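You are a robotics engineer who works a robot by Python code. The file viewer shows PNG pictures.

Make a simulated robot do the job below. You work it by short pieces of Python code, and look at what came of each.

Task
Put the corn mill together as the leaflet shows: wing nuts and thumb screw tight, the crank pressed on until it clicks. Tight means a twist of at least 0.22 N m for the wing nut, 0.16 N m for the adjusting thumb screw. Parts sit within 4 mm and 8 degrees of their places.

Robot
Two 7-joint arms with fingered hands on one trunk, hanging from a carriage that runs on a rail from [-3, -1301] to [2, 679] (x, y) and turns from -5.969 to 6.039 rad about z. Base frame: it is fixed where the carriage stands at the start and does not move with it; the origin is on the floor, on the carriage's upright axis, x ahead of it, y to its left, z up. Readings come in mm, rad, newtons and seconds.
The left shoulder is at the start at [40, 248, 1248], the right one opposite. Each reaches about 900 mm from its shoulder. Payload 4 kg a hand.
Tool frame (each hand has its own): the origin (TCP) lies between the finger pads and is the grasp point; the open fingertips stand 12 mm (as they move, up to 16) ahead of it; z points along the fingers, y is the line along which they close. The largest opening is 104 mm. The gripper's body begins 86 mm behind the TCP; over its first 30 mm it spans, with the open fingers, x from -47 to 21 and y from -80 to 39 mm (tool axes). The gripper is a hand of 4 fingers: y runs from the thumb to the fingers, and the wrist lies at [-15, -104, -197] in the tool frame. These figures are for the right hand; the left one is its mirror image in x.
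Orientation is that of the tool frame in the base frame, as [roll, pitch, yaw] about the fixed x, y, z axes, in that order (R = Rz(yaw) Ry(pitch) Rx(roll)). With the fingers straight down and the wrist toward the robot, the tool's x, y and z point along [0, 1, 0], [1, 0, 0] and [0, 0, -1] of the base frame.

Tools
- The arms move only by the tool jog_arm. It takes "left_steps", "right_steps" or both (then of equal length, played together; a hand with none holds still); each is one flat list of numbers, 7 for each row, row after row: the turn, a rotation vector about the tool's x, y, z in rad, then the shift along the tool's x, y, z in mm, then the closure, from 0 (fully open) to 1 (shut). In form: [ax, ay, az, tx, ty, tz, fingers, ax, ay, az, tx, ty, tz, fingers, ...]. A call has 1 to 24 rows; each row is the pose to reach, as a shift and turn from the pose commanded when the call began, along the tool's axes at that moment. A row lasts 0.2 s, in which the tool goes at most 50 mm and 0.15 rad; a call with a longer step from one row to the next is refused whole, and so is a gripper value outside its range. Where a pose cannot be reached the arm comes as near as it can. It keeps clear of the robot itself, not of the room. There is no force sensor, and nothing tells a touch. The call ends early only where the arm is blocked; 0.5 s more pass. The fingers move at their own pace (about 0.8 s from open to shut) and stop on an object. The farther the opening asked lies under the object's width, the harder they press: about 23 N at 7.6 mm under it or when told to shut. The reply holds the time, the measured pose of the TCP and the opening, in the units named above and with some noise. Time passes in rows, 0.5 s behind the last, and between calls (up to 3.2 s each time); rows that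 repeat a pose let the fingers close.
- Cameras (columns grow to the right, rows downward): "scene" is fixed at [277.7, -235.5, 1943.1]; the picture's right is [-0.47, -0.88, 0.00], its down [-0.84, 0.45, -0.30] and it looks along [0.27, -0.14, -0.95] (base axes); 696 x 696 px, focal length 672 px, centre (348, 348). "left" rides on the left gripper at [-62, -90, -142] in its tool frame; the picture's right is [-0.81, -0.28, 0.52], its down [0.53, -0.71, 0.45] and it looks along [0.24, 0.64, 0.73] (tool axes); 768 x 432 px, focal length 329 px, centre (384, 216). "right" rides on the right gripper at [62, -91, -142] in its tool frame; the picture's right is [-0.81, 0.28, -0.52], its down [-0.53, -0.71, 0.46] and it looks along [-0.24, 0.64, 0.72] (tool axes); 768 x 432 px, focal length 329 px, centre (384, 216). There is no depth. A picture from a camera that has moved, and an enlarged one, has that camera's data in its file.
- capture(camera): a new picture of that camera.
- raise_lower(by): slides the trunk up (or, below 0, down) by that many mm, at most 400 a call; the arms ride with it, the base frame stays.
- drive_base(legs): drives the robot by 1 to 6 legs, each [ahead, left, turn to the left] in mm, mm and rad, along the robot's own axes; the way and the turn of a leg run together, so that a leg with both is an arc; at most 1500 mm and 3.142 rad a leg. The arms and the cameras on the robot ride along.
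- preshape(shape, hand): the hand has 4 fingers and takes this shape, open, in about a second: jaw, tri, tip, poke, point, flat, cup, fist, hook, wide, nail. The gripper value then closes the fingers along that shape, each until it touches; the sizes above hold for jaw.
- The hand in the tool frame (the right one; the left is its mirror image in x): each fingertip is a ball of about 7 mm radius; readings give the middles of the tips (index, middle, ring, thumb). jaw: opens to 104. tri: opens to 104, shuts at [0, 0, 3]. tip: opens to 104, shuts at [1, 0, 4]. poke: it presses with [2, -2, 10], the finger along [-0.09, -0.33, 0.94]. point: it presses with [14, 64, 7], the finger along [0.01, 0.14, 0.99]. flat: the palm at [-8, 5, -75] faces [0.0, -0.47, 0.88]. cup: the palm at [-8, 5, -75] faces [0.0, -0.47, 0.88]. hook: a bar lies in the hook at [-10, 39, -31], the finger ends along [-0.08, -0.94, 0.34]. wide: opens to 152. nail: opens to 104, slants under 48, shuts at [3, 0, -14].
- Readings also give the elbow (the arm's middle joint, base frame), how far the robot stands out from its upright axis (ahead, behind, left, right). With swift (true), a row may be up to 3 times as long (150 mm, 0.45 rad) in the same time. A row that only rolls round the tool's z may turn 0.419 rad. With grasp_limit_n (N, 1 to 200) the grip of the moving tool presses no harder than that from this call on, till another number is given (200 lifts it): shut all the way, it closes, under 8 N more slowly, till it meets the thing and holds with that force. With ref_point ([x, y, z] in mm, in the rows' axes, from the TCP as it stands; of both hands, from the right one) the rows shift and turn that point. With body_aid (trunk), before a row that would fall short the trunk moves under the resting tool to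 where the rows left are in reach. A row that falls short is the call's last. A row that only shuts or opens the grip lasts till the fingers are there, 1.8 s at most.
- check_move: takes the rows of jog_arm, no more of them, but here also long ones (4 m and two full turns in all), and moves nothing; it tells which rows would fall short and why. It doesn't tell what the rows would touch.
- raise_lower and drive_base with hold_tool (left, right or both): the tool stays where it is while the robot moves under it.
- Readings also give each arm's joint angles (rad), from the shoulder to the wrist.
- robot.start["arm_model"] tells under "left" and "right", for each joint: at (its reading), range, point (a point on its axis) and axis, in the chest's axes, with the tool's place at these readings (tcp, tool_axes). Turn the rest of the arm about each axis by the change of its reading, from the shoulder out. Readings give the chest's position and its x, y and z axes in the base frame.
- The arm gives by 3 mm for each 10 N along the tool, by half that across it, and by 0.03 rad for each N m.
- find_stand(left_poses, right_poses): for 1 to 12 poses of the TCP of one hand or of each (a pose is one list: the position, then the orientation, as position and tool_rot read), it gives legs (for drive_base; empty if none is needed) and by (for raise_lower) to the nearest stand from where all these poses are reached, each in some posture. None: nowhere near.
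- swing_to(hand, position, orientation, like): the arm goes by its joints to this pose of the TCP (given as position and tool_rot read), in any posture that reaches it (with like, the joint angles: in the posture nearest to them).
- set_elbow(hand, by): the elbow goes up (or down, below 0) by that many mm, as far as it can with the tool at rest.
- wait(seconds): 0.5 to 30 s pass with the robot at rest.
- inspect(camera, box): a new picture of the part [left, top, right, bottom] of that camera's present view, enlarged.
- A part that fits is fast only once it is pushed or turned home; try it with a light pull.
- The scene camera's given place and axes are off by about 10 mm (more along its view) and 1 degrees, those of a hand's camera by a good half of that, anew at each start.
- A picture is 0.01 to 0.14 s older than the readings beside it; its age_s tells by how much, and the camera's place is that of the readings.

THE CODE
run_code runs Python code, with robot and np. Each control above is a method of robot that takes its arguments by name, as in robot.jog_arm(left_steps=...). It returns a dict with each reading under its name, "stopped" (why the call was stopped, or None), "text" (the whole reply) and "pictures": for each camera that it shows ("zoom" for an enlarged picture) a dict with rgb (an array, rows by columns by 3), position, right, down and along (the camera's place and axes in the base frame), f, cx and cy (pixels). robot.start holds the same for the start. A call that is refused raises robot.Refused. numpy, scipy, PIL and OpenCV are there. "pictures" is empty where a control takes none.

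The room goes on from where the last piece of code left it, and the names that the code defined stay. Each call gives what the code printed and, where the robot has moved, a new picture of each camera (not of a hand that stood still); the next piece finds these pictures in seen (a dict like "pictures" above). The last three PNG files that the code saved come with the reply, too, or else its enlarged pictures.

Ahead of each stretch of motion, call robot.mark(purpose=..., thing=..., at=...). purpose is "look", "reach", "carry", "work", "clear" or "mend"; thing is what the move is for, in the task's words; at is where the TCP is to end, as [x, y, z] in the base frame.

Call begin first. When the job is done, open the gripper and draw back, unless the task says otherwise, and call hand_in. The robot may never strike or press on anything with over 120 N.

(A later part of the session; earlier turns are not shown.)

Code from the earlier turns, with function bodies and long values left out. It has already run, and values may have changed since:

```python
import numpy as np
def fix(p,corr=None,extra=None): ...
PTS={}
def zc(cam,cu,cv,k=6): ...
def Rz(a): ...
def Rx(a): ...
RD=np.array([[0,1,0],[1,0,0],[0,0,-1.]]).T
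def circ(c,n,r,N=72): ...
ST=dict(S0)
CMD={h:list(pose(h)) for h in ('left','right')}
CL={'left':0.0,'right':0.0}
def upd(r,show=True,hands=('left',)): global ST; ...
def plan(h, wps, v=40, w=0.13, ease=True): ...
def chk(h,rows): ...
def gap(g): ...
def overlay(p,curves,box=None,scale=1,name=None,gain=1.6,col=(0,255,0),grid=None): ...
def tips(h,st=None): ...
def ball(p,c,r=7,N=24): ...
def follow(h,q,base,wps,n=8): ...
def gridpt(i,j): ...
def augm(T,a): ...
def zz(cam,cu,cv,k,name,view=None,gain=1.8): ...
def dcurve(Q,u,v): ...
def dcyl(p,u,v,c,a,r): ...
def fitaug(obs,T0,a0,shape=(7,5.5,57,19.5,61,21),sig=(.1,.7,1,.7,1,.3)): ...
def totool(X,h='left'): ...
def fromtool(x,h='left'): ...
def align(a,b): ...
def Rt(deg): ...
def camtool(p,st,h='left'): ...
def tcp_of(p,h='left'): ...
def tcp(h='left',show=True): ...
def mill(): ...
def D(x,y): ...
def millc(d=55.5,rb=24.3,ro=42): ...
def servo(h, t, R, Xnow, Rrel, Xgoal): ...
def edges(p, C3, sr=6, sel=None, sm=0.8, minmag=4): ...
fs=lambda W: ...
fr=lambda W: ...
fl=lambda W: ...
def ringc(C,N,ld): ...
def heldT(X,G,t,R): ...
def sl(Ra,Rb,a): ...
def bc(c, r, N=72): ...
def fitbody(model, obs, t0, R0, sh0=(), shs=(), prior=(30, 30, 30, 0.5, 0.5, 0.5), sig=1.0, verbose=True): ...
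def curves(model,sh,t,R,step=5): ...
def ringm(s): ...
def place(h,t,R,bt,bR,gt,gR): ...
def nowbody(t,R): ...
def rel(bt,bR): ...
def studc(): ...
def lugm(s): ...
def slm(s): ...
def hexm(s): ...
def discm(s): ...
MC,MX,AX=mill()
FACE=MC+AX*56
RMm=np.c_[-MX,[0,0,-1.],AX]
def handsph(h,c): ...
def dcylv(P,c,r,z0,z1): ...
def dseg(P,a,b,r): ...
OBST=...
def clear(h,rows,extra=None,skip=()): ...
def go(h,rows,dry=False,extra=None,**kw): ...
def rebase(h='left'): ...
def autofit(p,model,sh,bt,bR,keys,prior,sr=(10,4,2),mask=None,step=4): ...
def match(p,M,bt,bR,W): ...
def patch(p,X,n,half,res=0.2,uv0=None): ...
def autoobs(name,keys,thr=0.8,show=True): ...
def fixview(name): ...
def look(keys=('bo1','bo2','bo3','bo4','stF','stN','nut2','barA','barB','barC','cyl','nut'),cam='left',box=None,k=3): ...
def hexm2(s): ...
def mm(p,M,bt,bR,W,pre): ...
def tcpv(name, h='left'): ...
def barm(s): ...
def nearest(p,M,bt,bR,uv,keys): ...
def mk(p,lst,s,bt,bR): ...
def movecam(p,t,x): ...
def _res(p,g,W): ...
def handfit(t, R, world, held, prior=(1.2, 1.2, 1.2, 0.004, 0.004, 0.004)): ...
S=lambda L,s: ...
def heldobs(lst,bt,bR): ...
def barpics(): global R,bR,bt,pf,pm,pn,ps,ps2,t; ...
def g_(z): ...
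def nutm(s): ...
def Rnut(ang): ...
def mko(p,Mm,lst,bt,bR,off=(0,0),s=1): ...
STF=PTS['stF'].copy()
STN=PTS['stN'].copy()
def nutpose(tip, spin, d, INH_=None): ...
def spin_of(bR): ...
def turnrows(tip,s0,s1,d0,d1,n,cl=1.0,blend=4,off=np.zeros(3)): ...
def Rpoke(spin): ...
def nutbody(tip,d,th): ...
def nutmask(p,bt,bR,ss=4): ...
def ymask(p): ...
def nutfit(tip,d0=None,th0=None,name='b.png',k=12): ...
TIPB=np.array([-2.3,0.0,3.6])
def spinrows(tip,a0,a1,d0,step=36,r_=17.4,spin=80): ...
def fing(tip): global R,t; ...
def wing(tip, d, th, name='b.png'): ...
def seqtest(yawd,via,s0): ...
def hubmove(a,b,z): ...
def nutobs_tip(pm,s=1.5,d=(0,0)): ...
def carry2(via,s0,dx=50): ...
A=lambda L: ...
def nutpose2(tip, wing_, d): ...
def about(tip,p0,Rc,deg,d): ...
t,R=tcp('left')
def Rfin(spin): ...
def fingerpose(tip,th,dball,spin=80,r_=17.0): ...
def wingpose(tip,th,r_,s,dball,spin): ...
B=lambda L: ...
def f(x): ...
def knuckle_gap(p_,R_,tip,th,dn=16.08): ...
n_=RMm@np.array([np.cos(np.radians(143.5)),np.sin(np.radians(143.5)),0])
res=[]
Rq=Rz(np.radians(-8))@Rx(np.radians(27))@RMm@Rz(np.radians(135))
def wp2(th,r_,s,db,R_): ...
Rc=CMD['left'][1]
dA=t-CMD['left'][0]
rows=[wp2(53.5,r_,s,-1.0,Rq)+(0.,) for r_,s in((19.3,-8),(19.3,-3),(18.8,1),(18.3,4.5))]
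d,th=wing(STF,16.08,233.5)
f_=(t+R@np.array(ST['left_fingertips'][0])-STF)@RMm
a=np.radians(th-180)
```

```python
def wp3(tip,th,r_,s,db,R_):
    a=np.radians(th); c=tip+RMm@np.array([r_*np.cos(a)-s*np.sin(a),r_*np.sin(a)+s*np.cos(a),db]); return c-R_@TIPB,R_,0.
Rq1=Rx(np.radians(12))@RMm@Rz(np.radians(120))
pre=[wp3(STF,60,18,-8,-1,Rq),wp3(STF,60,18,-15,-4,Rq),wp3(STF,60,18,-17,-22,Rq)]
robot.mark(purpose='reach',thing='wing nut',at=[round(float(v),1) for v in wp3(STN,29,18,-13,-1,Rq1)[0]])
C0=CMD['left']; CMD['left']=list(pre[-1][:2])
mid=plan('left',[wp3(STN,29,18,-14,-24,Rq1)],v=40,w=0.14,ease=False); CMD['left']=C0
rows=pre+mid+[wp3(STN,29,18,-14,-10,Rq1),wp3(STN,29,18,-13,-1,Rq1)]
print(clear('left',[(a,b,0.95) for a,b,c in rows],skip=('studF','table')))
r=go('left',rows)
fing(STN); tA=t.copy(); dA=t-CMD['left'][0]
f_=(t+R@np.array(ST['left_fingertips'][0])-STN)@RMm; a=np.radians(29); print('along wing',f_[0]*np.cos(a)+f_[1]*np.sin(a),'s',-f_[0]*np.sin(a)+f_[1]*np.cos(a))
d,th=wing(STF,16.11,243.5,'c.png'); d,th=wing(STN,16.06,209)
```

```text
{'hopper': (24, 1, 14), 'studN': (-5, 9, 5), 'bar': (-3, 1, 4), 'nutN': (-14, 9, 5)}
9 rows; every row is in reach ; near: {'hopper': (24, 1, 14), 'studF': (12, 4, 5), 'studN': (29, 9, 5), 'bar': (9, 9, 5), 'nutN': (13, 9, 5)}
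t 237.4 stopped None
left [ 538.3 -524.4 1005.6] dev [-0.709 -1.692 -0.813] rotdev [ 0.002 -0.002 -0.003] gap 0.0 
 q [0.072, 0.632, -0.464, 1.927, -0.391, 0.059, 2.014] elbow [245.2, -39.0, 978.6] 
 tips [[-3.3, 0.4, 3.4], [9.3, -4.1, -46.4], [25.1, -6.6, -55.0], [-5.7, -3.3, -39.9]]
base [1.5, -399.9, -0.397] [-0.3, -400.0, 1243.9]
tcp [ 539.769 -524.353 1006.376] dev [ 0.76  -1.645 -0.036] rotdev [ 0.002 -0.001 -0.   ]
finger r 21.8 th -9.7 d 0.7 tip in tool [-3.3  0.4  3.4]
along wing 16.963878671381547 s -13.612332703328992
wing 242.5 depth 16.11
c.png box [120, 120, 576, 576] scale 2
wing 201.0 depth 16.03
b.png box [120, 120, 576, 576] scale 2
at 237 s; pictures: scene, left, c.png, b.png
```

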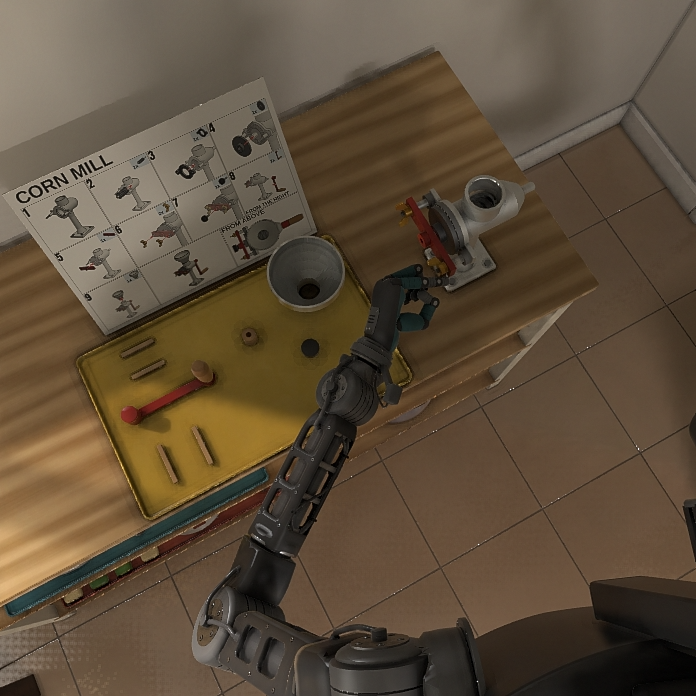

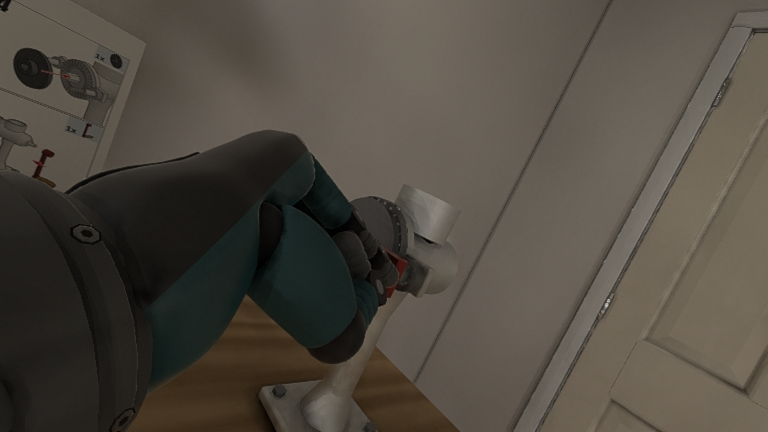

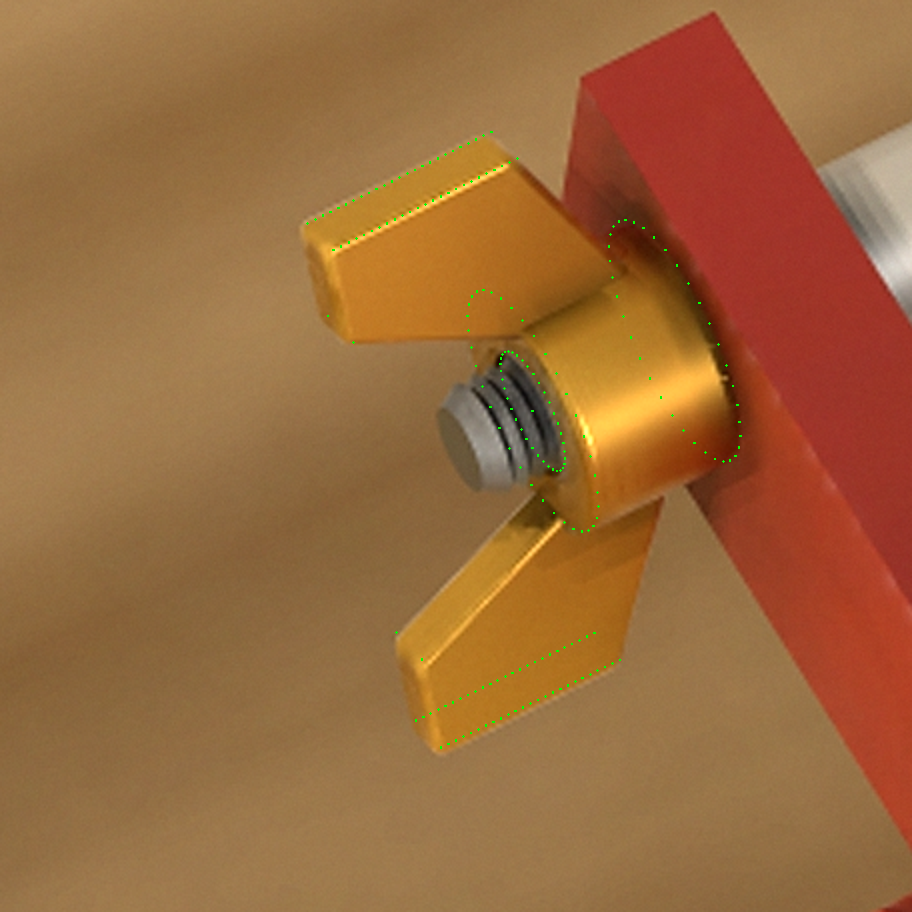

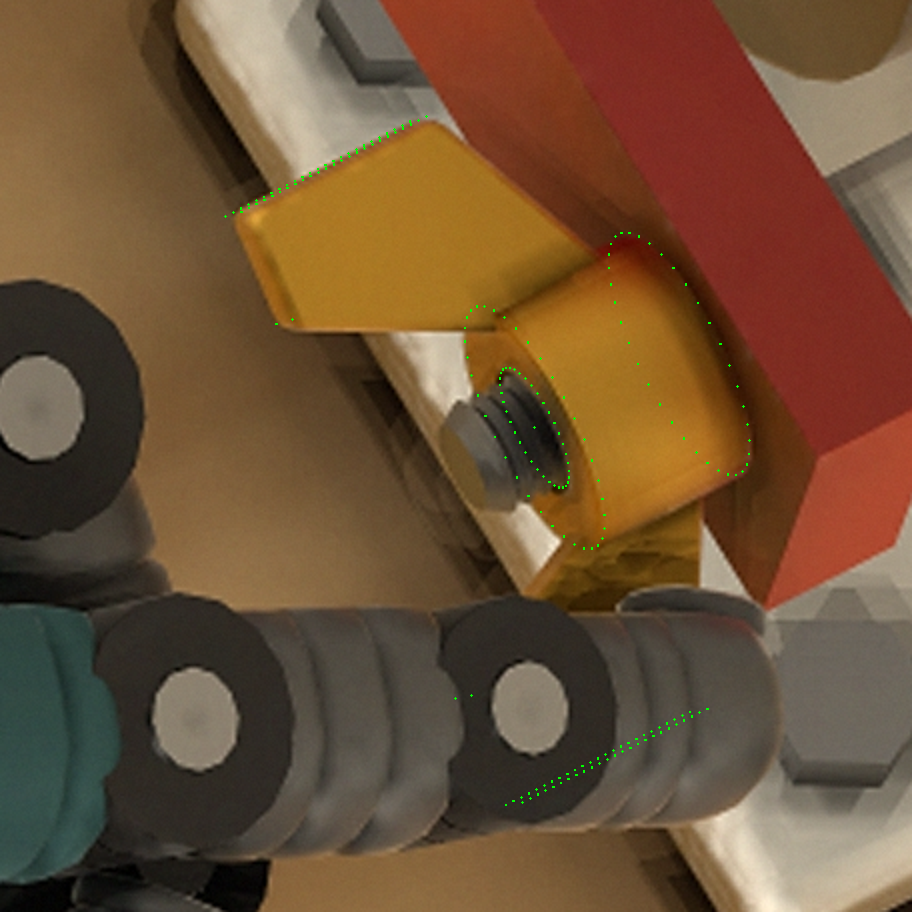

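```python
robot.mark(purpose='work',thing='wing nut',at=[round(float(v),1) for v in wp3(STN,29,18,-6,-1,Rq1)[0]])
r=go('left',[wp3(STN,29,r_,s,-1,Rq1) for r_,s in((18,-8),(18,-3),(17.7,1),(17.3,3.5))])
fing(STN); d,th=wing(STN,16.06,215)
f_=(t+R@np.array(ST['left_fingertips'][0])-STN)@RMm; a=np.radians(th-180); print('along wing',f_[0]*np.cos(a)+f_[1]*np.sin(a),'s',-f_[0]*np.sin(a)+f_[1]*np.cos(a))
print('arm gives',(t-CMD['left'][0]-dA))
```

```text
4 rows; every row is in reach ; near: {'studN': (29, 1, 5), 'bar': (0, 4, 5), 'nutN': (13, 4, 4)}
t 238.6 stopped None
left [ 543.8 -527.5 1001.8] dev [-3.82  -4.767  9.479] rotdev [-0.012 -0.008 -0.011] gap 0.0 
 q [0.08, 0.607, -0.456, 1.881, -0.387, 0.112, 2.002] elbow [242.3, -44.1, 973.2] 
 tips [[-3.8, -2.4, 1.6], [9.3, -4.1, -46.4], [25.1, -6.6, -55.0], [-5.7, -3.3, -39.9]]
base [1.5, -399.9, -0.397] [-0.4, -400.3, 1244.0]
tcp [ 544.821 -527.869 1000.64 ] dev [-2.799 -5.136  8.319] rotdev [-0.013 -0.007 -0.011]
finger r 19.3 th 7.8 d 2.1 tip in tool [-3.8 -2.4  1.6]
wing 211.0 depth 16.05
b.png box [120, 120, 576, 576] scale 2
along wing 17.70282702267852 s -7.582808336787176
arm gives [-3.559 -3.49   8.355]
at 239 s; pictures: scene, left, b.png
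```

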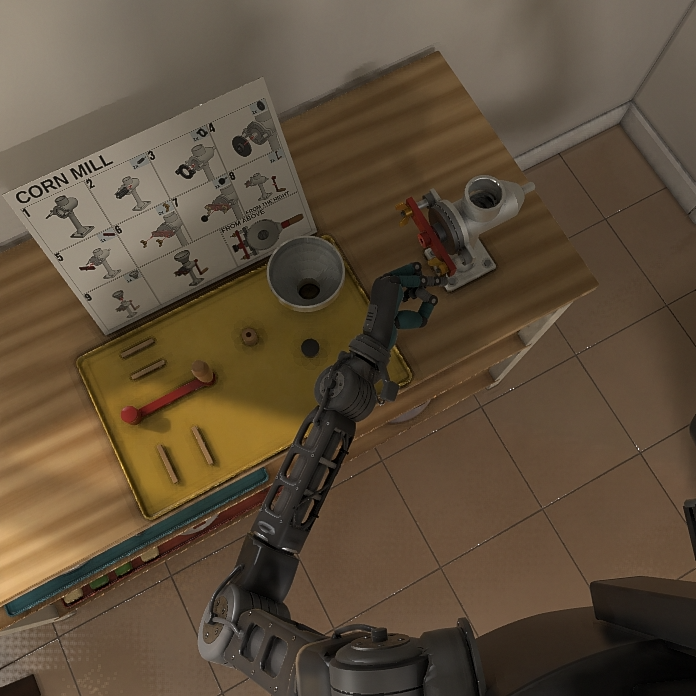

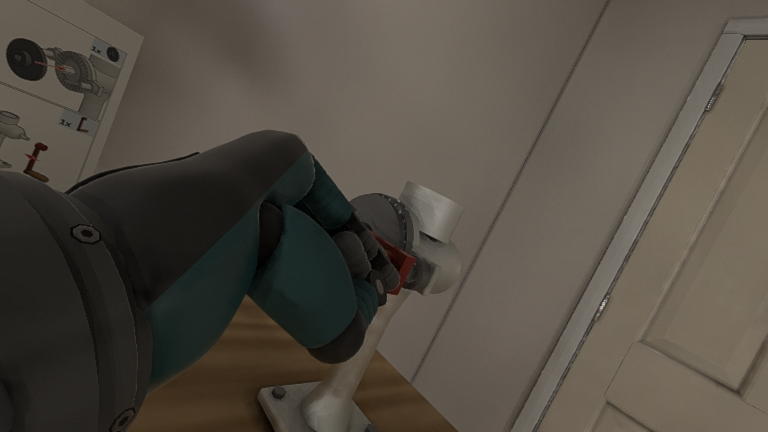

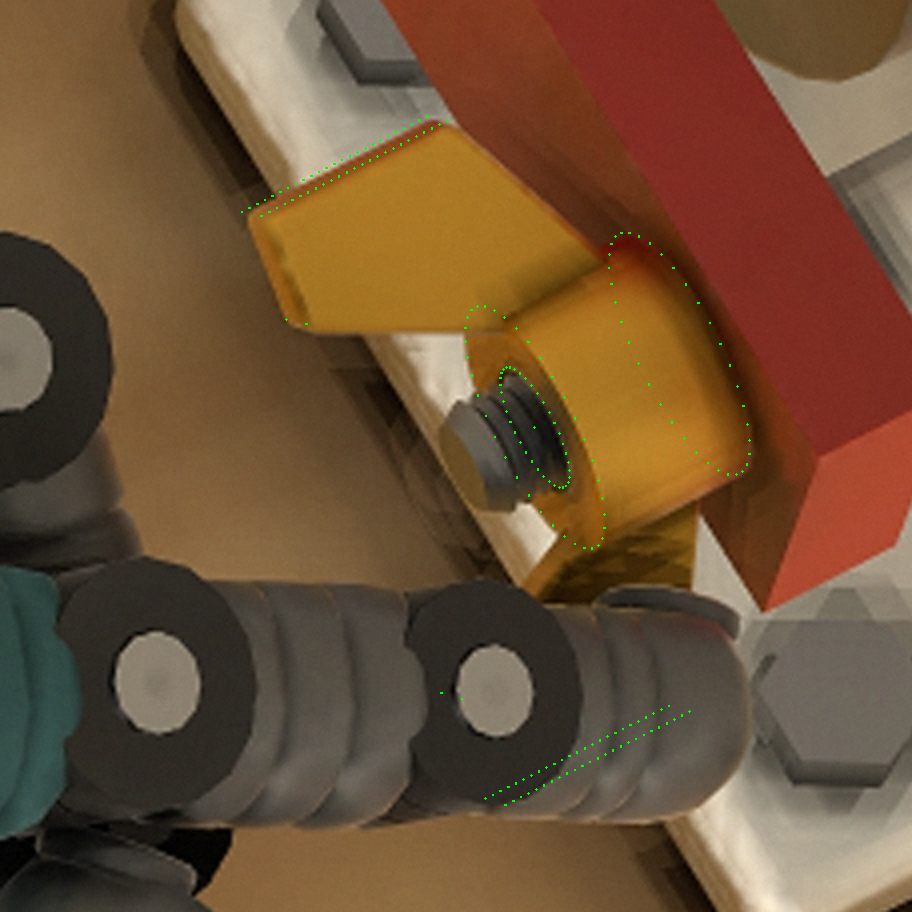

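```python
r=go('left',[wp3(STN,29,r_,s,-1,Rq1) for r_,s in((17.0,5.2),(16.8,6.5))])
fing(STN); d,th=wing(STN,16.07,217)
print('arm gives',(t-CMD['left'][0]-dA))
ps=fix(zc('scene',310,348,12)); overlay(ps,[circ(PTS['screw'],(0,0,1),15,48)],[0,0,696,696],1.2,'a.png',gain=2.2,grid=50)
```

```text
2 rows; every row is in reach ; near: {'studN': (30, 2, 4), 'bar': (-1, 2, 5), 'nutN': (13, 1, 4)}
t 239.5 stopped None
left [ 545.4 -527.1 1000. ] dev [-4.112 -4.361 10.061] rotdev [-0.016 -0.009 -0.016] gap 0.0 
 q [0.082, 0.602, -0.456, 1.873, -0.387, 0.12, 2.0] elbow [241.9, -45.9, 973.1] 
 tips [[-2.7, -3.2, 2.1], [9.3, -4.1, -46.4], [25.1, -6.6, -55.0], [-5.7, -3.8, -40.9]]
base [1.5, -399.9, -0.397] [-0.7, -400.3, 1244.0]
tcp [ 546.204 -526.779 1001.277] dev [-3.308 -4.041 11.338] rotdev [-0.016 -0.007 -0.015]
finger r 18.2 th 10.8 d 1.3 tip in tool [-2.7 -3.2  2.1]
wing 218.0 depth 16.07
b.png box [120, 120, 576, 576] scale 2
arm gives [-4.069 -2.395 11.374]
a.png box [0, 0, 696, 696] scale 1.2
at 240 s; pictures: scene, b.png, a.png
```

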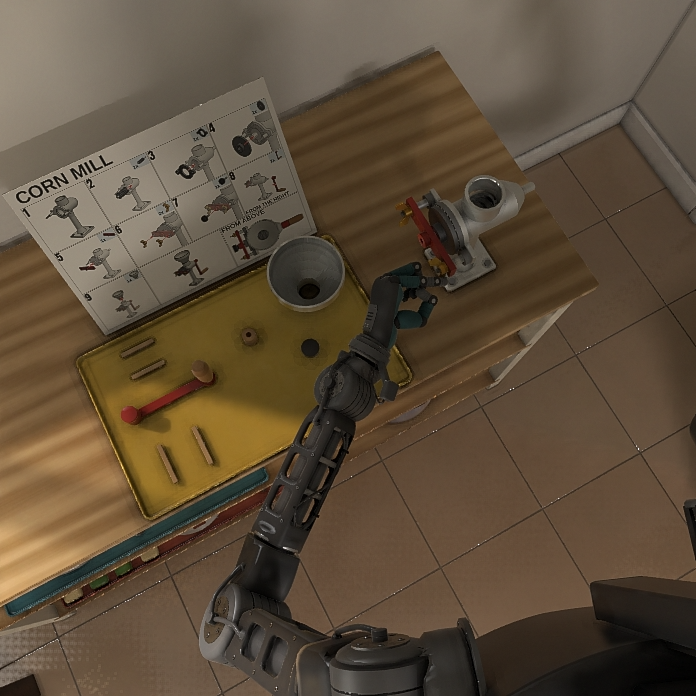

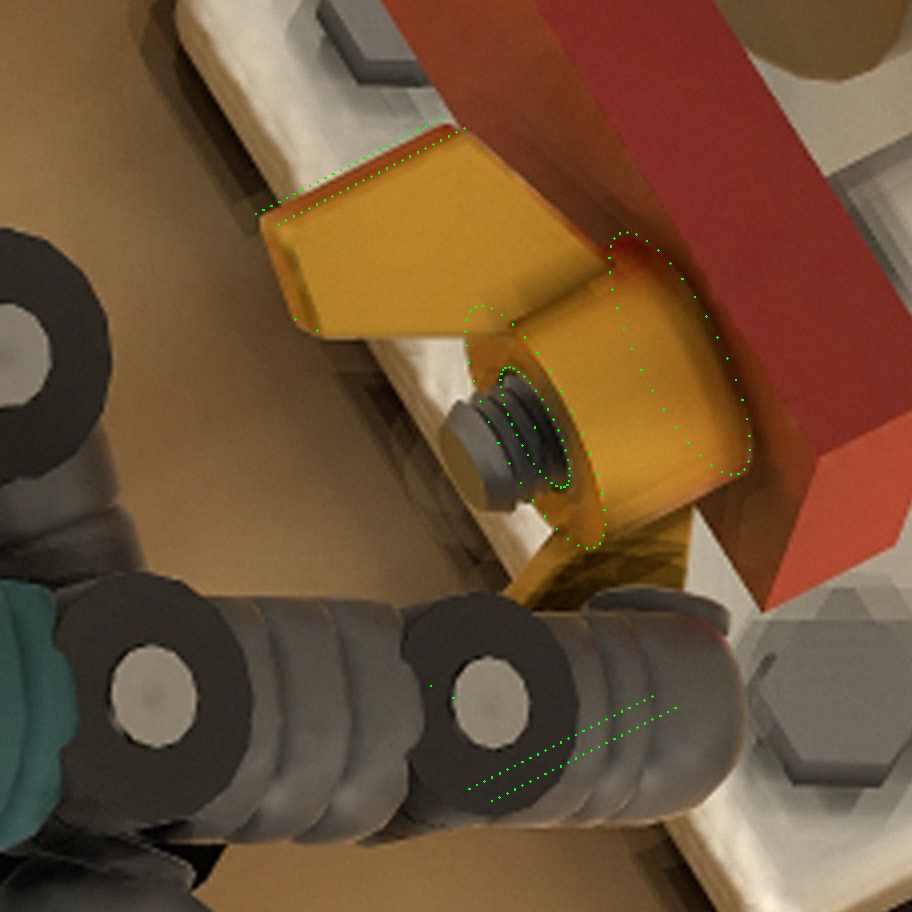

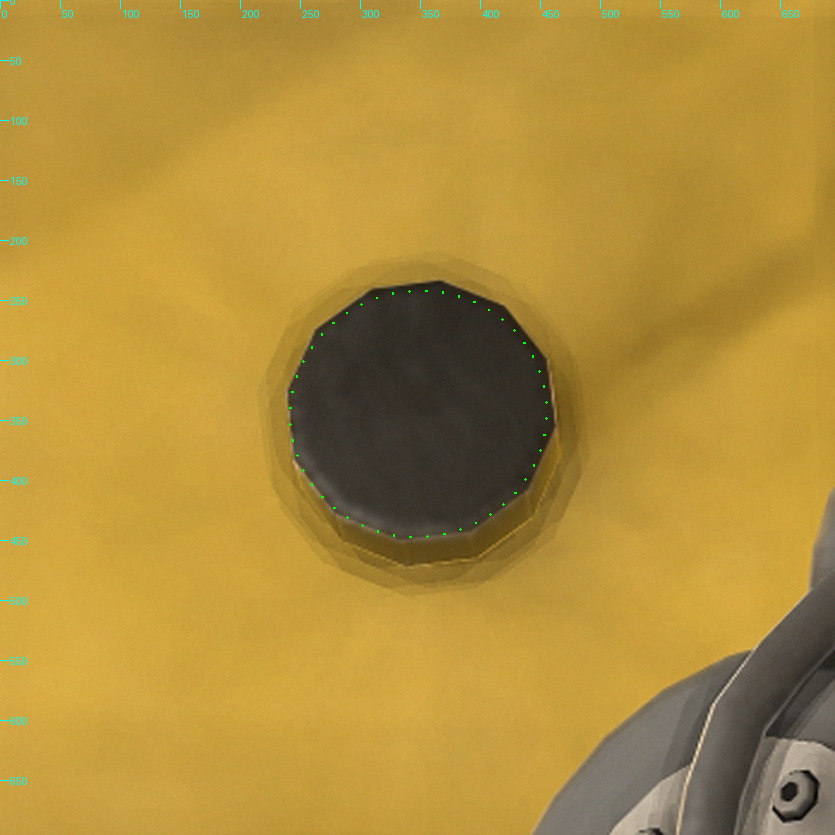

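```python
SC=np.array([584.4,-315.2,865.5]); BOSS=FACE-50*AX
OBST['screw']=lambda P:np.full(len(P),999.)
OBST['nutF']=lambda P:dseg(P,STF+AX*12,STF+AX*16,22)
pre=[wp3(STN,36,17,-7,-1,Rq1),wp3(STN,36,17,-14,-4,Rq1),wp3(STN,36,17,-16,-26,Rq1)]
def spose(spin,depth,a=np.array([0,0.9,-1.0])):
    # a: head top centre in tool axes; depth: how far the tip is in the boss
    Rt_=RMm@Rz(np.radians(spin)); return BOSS+AX*(depth-42)-Rt_@a,Rt_
for yaw in (40,55,70,85):
    Rs_=Rz(np.radians(yaw))@RD; Gs=SC-Rs_@[0,0.9,-1.0]
    print('yaw',yaw,clear('left',[(Gs+[0,0,z],Rs_,gap(48)) for z in(0,20,40,60)]))
    seq=[pre[2]]+[(pre[2][0]+(Gs+[-10,-10,70]-pre[2][0])*a,sl(Rq1,Rs_,a),0.) for a in np.linspace(0,1,7)[1:]]+[(Gs,Rs_,0.)]
    for s0 in (-40,-20,20):
        p_,R_=spose(s0,-5)
        s2=seq+[(Gs+[-10,-10,90]+(p_-Gs-[-10,-10,90])*a,sl(Rs_,R_,a),0.) for a in np.linspace(0,1,5)]+[spose(s,20)+(0.,) for s in list(np.linspace(s0,120,6)[1:])+list(np.linspace(120,s0,6)[1:])]
        print('  ',s0,chk('left',s2).split('\n')[0][:120])
for s in range(-60,141,20): print(s,clear('left',[spose(s,24)+(gap(38),)],skip=('bar','table')))
```

```text
yaw 40 {'hopper': (17, 1, 9), 'table': (30, 1, 0)}
   -40 every row is in reach
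   -20 every row is in reach
   20 every row is in reach
yaw 55 {'hopper': (27, 1, 9), 'table': (30, 1, 0)}
   -40 every row is in reach
   -20 every row is in reach
   20 every row is in reach
yaw 70 {'hopper': (32, 1, 11), 'table': (30, 1, 0)}
   -40 every row is in reach
   -20 every row is in reach
   20 every row is in reach
yaw 85 {'hopper': (24, 1, 2), 'table': (30, 1, 0)}
   -40 every row is in reach
   -20 every row is in reach
   20 every row is in reach
-60 {'studF': (21, 1, 0), 'studN': (16, 1, 5), 'nutN': (4, 1, 5), 'nutF': (9, 1, 0)}
-40 {'studF': (30, 1, 0), 'studN': (21, 1, 5), 'nutN': (9, 1, 5), 'nutF': (16, 1, 0)}
-20 {'studN': (30, 1, 5), 'nutN': (17, 1, 5), 'nutF': (25, 1, 0)}
0 {'nutN': (26, 1, 5), 'nutF': (27, 1, 4)}
20 {'studF': (31, 1, 4), 'nutN': (25, 1, 0), 'nutF': (18, 1, 4)}
40 {'studF': (22, 1, 4), 'studN': (30, 1, 0), 'nutN': (16, 1, 0), 'nutF': (10, 1, 4)}
60 {'hopper': (32, 1, 10), 'studF': (16, 1, 4), 'studN': (21, 1, 0), 'nutN': (9, 1, 0), 'nutF': (4, 1, 4)}
80 {'hopper': (33, 1, 11), 'studF': (15, 1, 4), 'studN': (15, 1, 0), 'nutN': (4, 1, 0), 'nutF': (4, 1, 4)}
100 {'hopper': (31, 1, 11), 'studF': (15, 1, 5), 'studN': (15, 1, 0), 'nutN': (4, 1, 0), 'nutF': (4, 1, 5)}
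120 {'hopper': (17, 1, 12), 'studF': (16, 1, 5), 'studN': (21, 1, 0), 'nutN': (9, 1, 0), 'nutF': (4, 1, 5)}
140 {'hopper': (-3, 1, 13), 'studF': (21, 1, 5), 'studN': (30, 1, 0), 'nutN': (16, 1, 0), 'nutF': (9, 1, 5)}
at 240 s; pictures: scene
```

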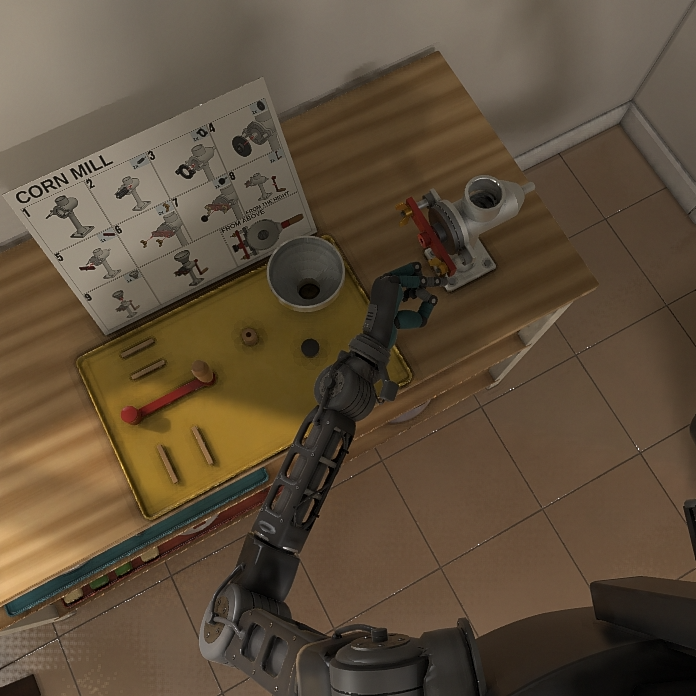

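```python
pre=[wp3(STN,36,17,-7,-1,Rq1),wp3(STN,36,17,-14,-4,Rq1),wp3(STN,36,17,-16,-20,Rq1),wp3(STN,36,17,-16,-40,Rq1)]
robot.mark(purpose='clear',thing='wing nut',at=[round(float(v),1) for v in pre[-1][0]])
r=go('left',pre)
Rs_=Rz(np.radians(66))@RD; Gs=SC-Rs_@[0,0.9,-1.5]
robot.mark(purpose='reach',thing='thumb screw',at=[round(float(v),1) for v in Gs])
r=robot.preshape(shape='tri',hand='left'); upd(r,False); CL['left']=0
wps=[((545,-430,1000),sl(Rq1,Rs_,0.3),gap(70)),((570,-340,950),sl(Rq1,Rs_,0.85),gap(50)),(Gs+[0,0,50],Rs_,gap(48)),(Gs+[0,0,24],Rs_,gap(48))]
r=go('left',plan('left',wps,v=40,w=0.135))
t,R=tcp('left')
def scm(s):
    # origin: centre of the head's top; z toward the tip
    rc,hh,L_,rs=s; d={'C':np.zeros(3),'T':np.array([0,0,L_]),'tip':bc((0,0,L_),rs-.7,120),'sh':('cyl',(0,0,0),rs)}
    a=np.radians(np.arange(12)*30.)
    for nm,z in(('t',0),('b',hh)):
        V_=np.c_[rc*np.cos(a),rc*np.sin(a),np.full(12,z)]
        for i in range(12): d[f'{nm}{i}']=V_[i]
        d[nm+'p']=np.vstack([np.linspace(V_[i],V_[(i+1)%12],10,endpoint=False) for i in range(12)])
    return d
ssh=np.array([15.9,12,42,4.]); RS0=Rnut(np.radians(-36.9))
pm=fix(zc('left',400,290,4)); overlay(pm,curves(scm,ssh,SC,RS0,1),[0,0,768,432],1.5,'a.png',gain=2,grid=50)
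d,th=wing(STN,16.07,218)
```

```text
4 rows; every row is in reach ; near: {'studN': (28, 2, 5), 'bar': (4, 1, 5), 'nutN': (13, 2, 5)}
t 240.8 stopped None
left [ 539.  -488.1 1006.7] dev [ 0.989 -4.395 -0.021] rotdev [ 0.004 -0.001 -0.001] gap 0.0 
 q [-0.017, 0.7, -0.374, 1.965, -0.344, 0.117, 2.011] elbow [229.9, -10.7, 988.0] 
 tips [[-2.0, 1.2, 3.0], [9.3, -4.1, -46.4], [25.1, -6.6, -55.0], [-6.0, -3.8, -41.0]]
base [1.5, -399.9, -0.397] [-0.4, -400.2, 1243.9]
16 rows; every row is in reach ; near: {'hopper': (30, 13, 4)}
t 245.8 stopped None
left [ 586.9 -319.8  888.5] dev [ 2.866 -3.778  0.5  ] rotdev [-0.003 -0.001 -0.002] gap 48.4 
 q [1.077, 0.796, -1.374, 1.749, 0.791, -1.974, 2.414] elbow [416.1, -78.2, 1132.0] 
 tips [[-8.1, 31.2, 4.4], [10.1, 30.7, 3.5], [25.1, -6.6, -55.0], [-0.6, -32.1, 2.5]]
base [1.5, -399.9, -0.397] [-0.3, -400.1, 1243.7]
tcp [ 585.215 -320.48   888.672] dev [ 1.181 -4.458  0.672] rotdev [-0.003 -0.001 -0.003]
a.png box [0, 0, 768, 432] scale 1.5
wing 221.0 depth 16.08
b.png box [120, 120, 576, 576] scale 2
at 246 s; pictures: scene, left, a.png, b.png
```

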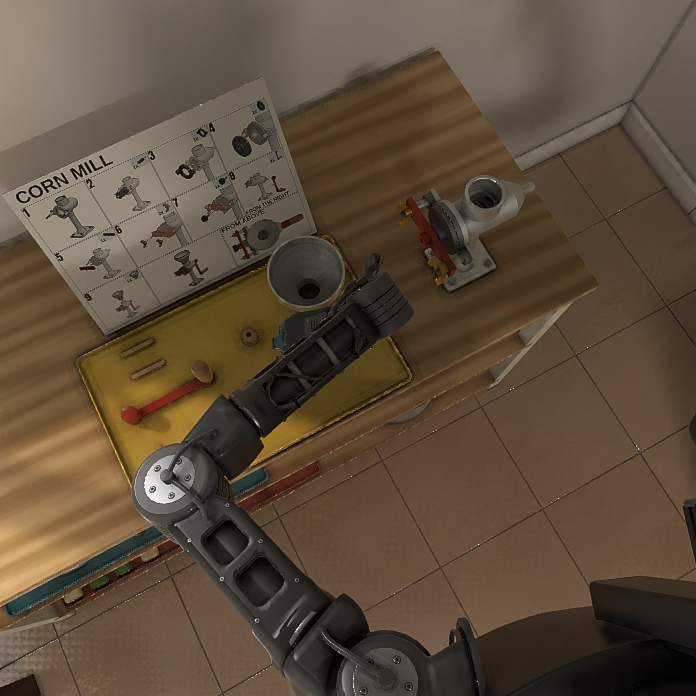

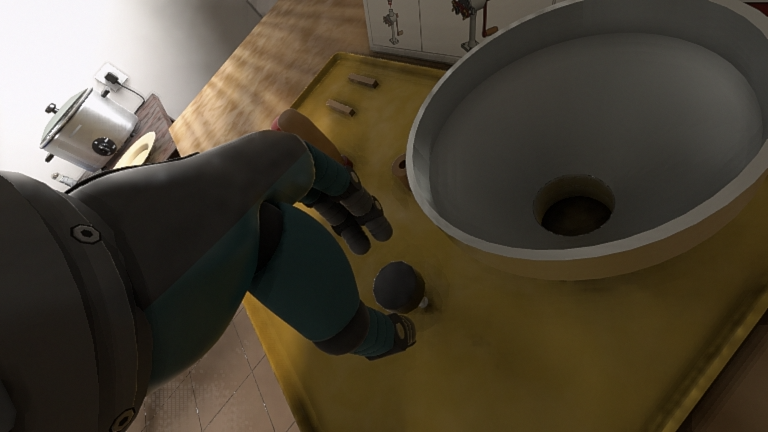

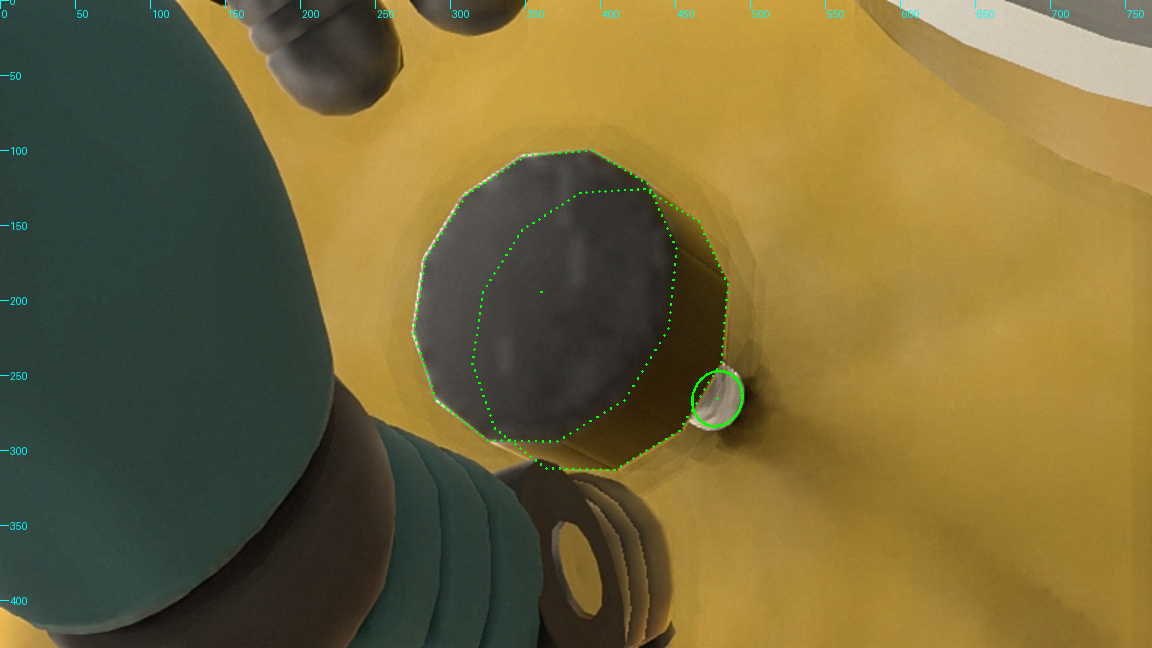

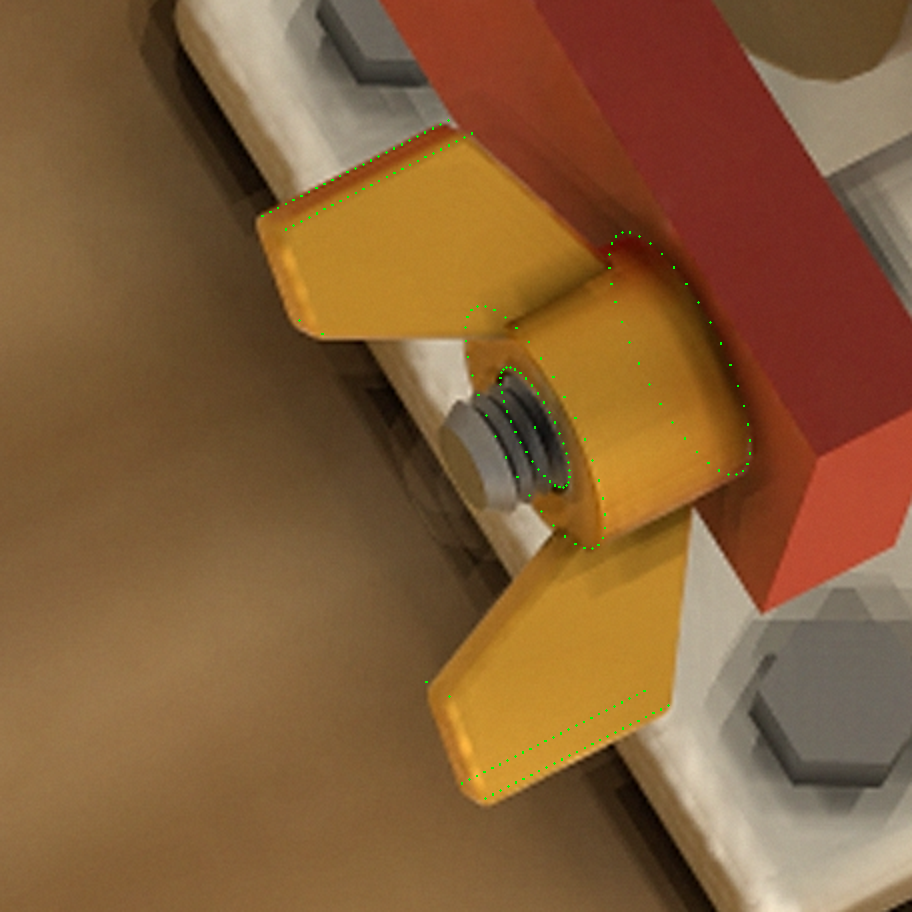

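```python
import inspect as _i
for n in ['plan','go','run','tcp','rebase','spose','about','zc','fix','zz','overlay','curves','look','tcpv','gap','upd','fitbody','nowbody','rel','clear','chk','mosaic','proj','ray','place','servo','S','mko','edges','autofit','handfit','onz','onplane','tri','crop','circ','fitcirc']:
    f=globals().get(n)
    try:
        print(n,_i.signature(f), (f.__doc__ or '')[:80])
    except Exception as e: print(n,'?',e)
print(CMD['left'],CL, Gs, SC, Rs_)
print(tcp('left'))
print(list(OBST.keys()) if isinstance(OBST,dict) else OBST)
```

```text
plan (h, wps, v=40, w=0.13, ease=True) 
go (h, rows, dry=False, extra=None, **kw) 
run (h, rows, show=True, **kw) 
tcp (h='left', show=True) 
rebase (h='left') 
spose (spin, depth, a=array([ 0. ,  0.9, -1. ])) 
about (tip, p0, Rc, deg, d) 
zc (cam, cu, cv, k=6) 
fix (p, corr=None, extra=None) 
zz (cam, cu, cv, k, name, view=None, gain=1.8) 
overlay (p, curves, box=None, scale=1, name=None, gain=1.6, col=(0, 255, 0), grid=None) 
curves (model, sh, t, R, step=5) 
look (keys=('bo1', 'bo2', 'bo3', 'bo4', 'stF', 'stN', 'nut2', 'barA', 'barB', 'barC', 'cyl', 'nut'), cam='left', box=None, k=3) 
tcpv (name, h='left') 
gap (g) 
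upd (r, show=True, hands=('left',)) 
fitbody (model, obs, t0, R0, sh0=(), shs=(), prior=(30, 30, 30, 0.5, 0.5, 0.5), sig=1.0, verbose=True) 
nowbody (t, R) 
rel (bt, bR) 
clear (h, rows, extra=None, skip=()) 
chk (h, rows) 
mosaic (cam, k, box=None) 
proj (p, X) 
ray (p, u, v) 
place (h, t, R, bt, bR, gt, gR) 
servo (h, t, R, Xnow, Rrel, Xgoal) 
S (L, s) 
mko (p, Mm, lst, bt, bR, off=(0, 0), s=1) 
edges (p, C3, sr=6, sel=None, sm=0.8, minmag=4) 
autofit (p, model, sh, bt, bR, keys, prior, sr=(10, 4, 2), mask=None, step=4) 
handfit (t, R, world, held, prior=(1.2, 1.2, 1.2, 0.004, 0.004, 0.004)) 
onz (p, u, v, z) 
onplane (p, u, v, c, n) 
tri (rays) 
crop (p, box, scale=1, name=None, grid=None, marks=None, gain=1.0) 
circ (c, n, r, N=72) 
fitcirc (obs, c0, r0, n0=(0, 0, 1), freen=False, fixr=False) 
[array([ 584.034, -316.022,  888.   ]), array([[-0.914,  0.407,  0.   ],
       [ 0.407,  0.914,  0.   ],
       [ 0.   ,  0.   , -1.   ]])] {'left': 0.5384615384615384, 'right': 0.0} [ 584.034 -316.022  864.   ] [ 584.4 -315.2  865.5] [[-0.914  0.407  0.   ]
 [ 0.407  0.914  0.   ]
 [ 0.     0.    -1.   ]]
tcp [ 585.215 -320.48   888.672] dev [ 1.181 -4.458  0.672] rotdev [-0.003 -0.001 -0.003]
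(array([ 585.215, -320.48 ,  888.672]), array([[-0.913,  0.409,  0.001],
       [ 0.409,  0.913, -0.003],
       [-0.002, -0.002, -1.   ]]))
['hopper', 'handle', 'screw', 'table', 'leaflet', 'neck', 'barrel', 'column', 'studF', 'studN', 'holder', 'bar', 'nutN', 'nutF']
at 246 s; pictures: none, as the robot has not moved
```

```python
r=robot.capture(camera='left'); pl=r['pictures']['left']
print(r['text'][:1500])
import PIL.Image as PI
PI.fromarray(pl['rgb']).save('l.png')
r2=robot.capture(camera='scene'); PI.fromarray(r2['pictures']['scene']['rgb']).save('s.png')
import dis
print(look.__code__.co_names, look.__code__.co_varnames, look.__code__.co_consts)
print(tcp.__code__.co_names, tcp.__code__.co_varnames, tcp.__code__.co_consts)
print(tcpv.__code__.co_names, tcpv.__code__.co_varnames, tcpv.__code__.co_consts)
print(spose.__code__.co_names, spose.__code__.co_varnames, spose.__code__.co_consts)
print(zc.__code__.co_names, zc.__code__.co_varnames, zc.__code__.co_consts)
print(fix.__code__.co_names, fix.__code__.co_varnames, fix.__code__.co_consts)
```

```text
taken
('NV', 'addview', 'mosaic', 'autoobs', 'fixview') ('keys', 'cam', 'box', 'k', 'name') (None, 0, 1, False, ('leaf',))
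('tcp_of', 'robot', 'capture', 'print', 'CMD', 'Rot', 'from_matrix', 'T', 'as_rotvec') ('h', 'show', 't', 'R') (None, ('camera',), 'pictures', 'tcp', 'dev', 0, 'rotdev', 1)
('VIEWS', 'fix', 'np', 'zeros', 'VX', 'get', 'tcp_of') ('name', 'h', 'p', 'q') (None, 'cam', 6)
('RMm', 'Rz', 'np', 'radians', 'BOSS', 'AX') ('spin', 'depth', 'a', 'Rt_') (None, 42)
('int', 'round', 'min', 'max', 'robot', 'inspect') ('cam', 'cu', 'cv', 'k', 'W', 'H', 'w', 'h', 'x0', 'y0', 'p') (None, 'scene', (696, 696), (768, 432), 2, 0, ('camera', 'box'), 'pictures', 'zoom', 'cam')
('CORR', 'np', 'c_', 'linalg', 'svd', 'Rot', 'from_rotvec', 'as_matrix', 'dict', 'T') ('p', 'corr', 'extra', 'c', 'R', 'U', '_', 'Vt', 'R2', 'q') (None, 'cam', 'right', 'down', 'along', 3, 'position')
at 246 s; pictures: l.png, s.png
```

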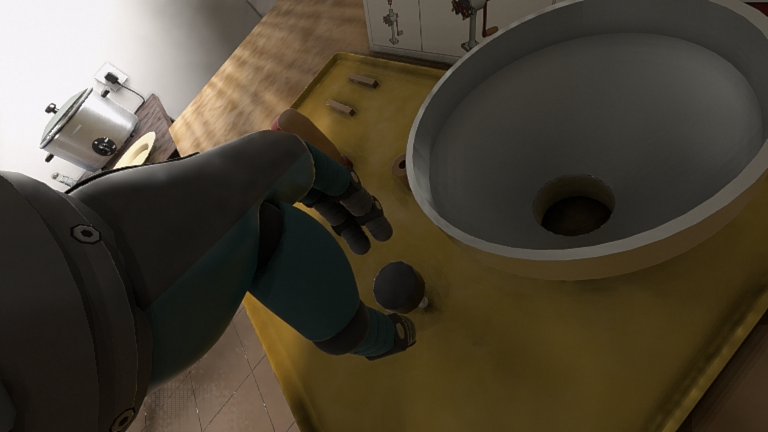

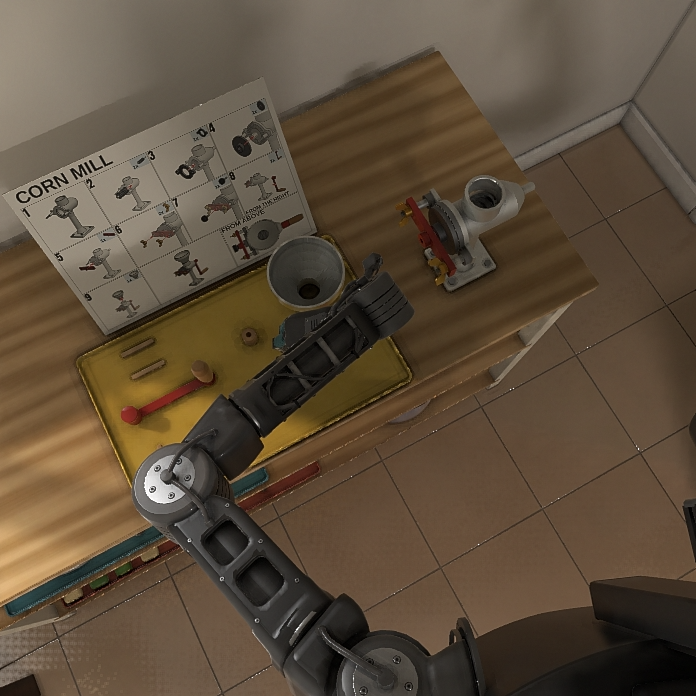

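```python
robot.mark(purpose='reach',thing='thumb screw',at=[float(x) for x in Gs])
cor=np.array([-0.8,3.2,0])
rows=plan('left',[(Gs+cor+[0,0,14],Rs_,gap(48)),(Gs+cor,Rs_,gap(46))],v=9)
r=go('left',rows)
t,R=tcp('left'); print('vs Gs',t-Gs, (t-Gs)@Rs_)
p=zc('left',395,285,4); p=fix(p) if 'fixed' not in p else p
print(p.keys())
```

```text
4 rows; every row is in reach ; near: {'hopper': (34, 4, 11), 'table': (29, 4, 0)}
t 247.0 stopped None
left [ 583.7 -315.7  863.3] dev [ 0.466 -2.878 -0.7  ] rotdev [-0.003 -0.001 -0.002] gap 46.8 
 q [1.038, 0.794, -1.386, 1.723, 0.759, -1.927, 2.417] elbow [410.6, -77.4, 1122.4] 
 tips [[-8.1, 29.6, 3.3], [9.2, 29.6, 3.8], [24.3, -7.5, -56.0], [0.3, -30.6, 3.6]]
base [1.5, -399.9, -0.397] [-0.4, -400.0, 1243.6]
tcp [ 585.875 -315.197  863.364] dev [ 2.641 -2.375 -0.636] rotdev [-0.001 -0.001 -0.004]
vs Gs [ 1.841  0.825 -0.636] [-1.346  1.502  0.636]
dict_keys(['position', 'right', 'down', 'along', 'f', 'cx', 'cy', 'age_s', 'rgb', 'cam'])
at 247 s; pictures: scene, left, 847_zoom.png
```

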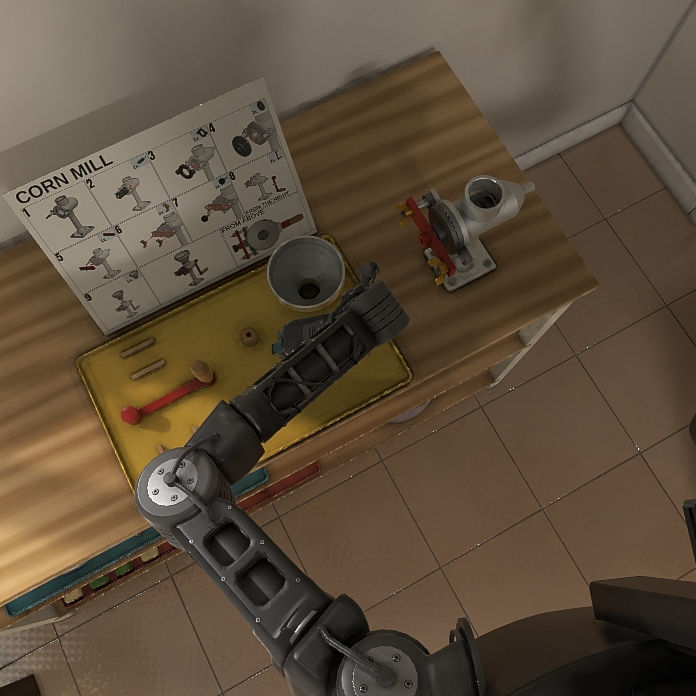

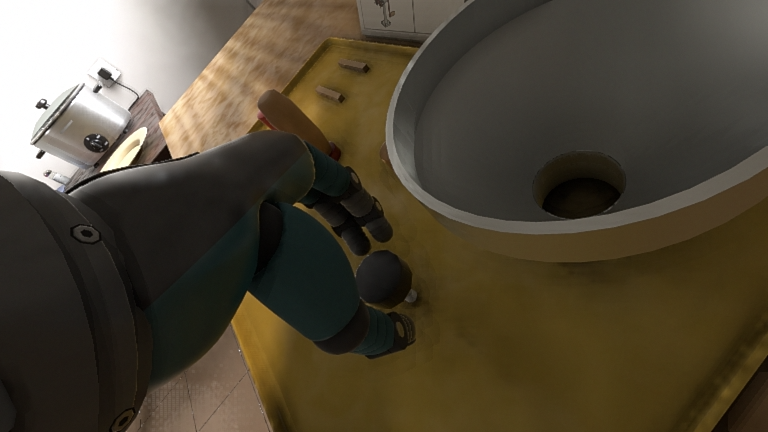

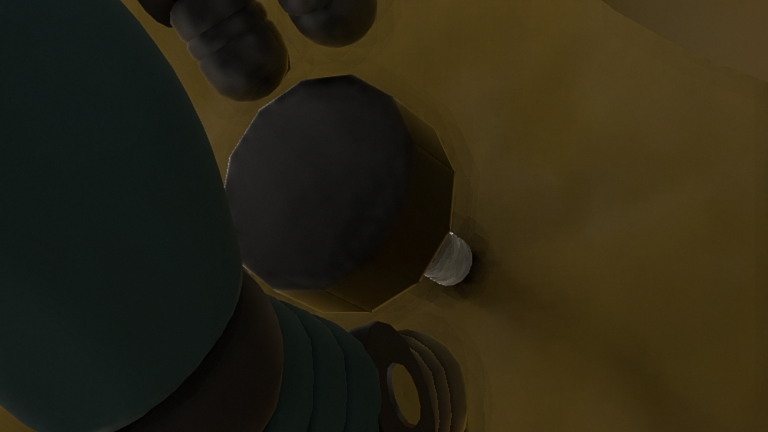

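```python
praw=zc('left',392,282,5); p=fix(praw)
tt,Rt=tcp_of(praw); print('tcp',tt)
C=curves(scm,ssh,SC,RS0)
overlay(p,C,name='a.png',gain=2.5)
print('screw in tool',(SC-tt)@Rt)
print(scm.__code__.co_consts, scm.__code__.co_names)
print(scm(ssh).keys() if isinstance(scm(ssh),dict) else type(scm(ssh)))
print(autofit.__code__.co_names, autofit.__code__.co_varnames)
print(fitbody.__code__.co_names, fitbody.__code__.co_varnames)
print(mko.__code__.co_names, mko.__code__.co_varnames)
```

```text
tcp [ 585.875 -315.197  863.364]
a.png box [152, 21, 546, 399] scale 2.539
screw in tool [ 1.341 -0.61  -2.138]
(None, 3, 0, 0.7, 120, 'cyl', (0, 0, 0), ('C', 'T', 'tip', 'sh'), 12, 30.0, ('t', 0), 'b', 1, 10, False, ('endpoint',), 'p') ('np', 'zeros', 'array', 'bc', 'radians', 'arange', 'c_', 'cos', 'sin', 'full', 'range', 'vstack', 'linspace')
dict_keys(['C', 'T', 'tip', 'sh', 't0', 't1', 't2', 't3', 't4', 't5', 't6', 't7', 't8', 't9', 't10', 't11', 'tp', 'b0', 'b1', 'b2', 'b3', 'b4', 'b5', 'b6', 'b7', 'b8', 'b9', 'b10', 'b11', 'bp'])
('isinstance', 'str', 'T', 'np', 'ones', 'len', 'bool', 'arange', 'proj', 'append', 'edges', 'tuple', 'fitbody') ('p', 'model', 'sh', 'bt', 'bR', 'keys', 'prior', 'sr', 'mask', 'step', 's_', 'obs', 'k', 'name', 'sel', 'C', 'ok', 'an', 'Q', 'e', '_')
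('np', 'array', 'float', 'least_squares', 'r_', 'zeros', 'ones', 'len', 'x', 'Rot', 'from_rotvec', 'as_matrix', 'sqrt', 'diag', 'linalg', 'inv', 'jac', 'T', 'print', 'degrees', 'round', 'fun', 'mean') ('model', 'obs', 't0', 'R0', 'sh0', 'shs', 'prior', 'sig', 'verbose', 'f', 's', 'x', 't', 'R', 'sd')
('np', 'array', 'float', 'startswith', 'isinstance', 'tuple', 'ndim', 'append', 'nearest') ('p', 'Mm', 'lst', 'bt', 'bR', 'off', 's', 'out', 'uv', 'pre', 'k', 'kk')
at 247 s; pictures: a.png
```

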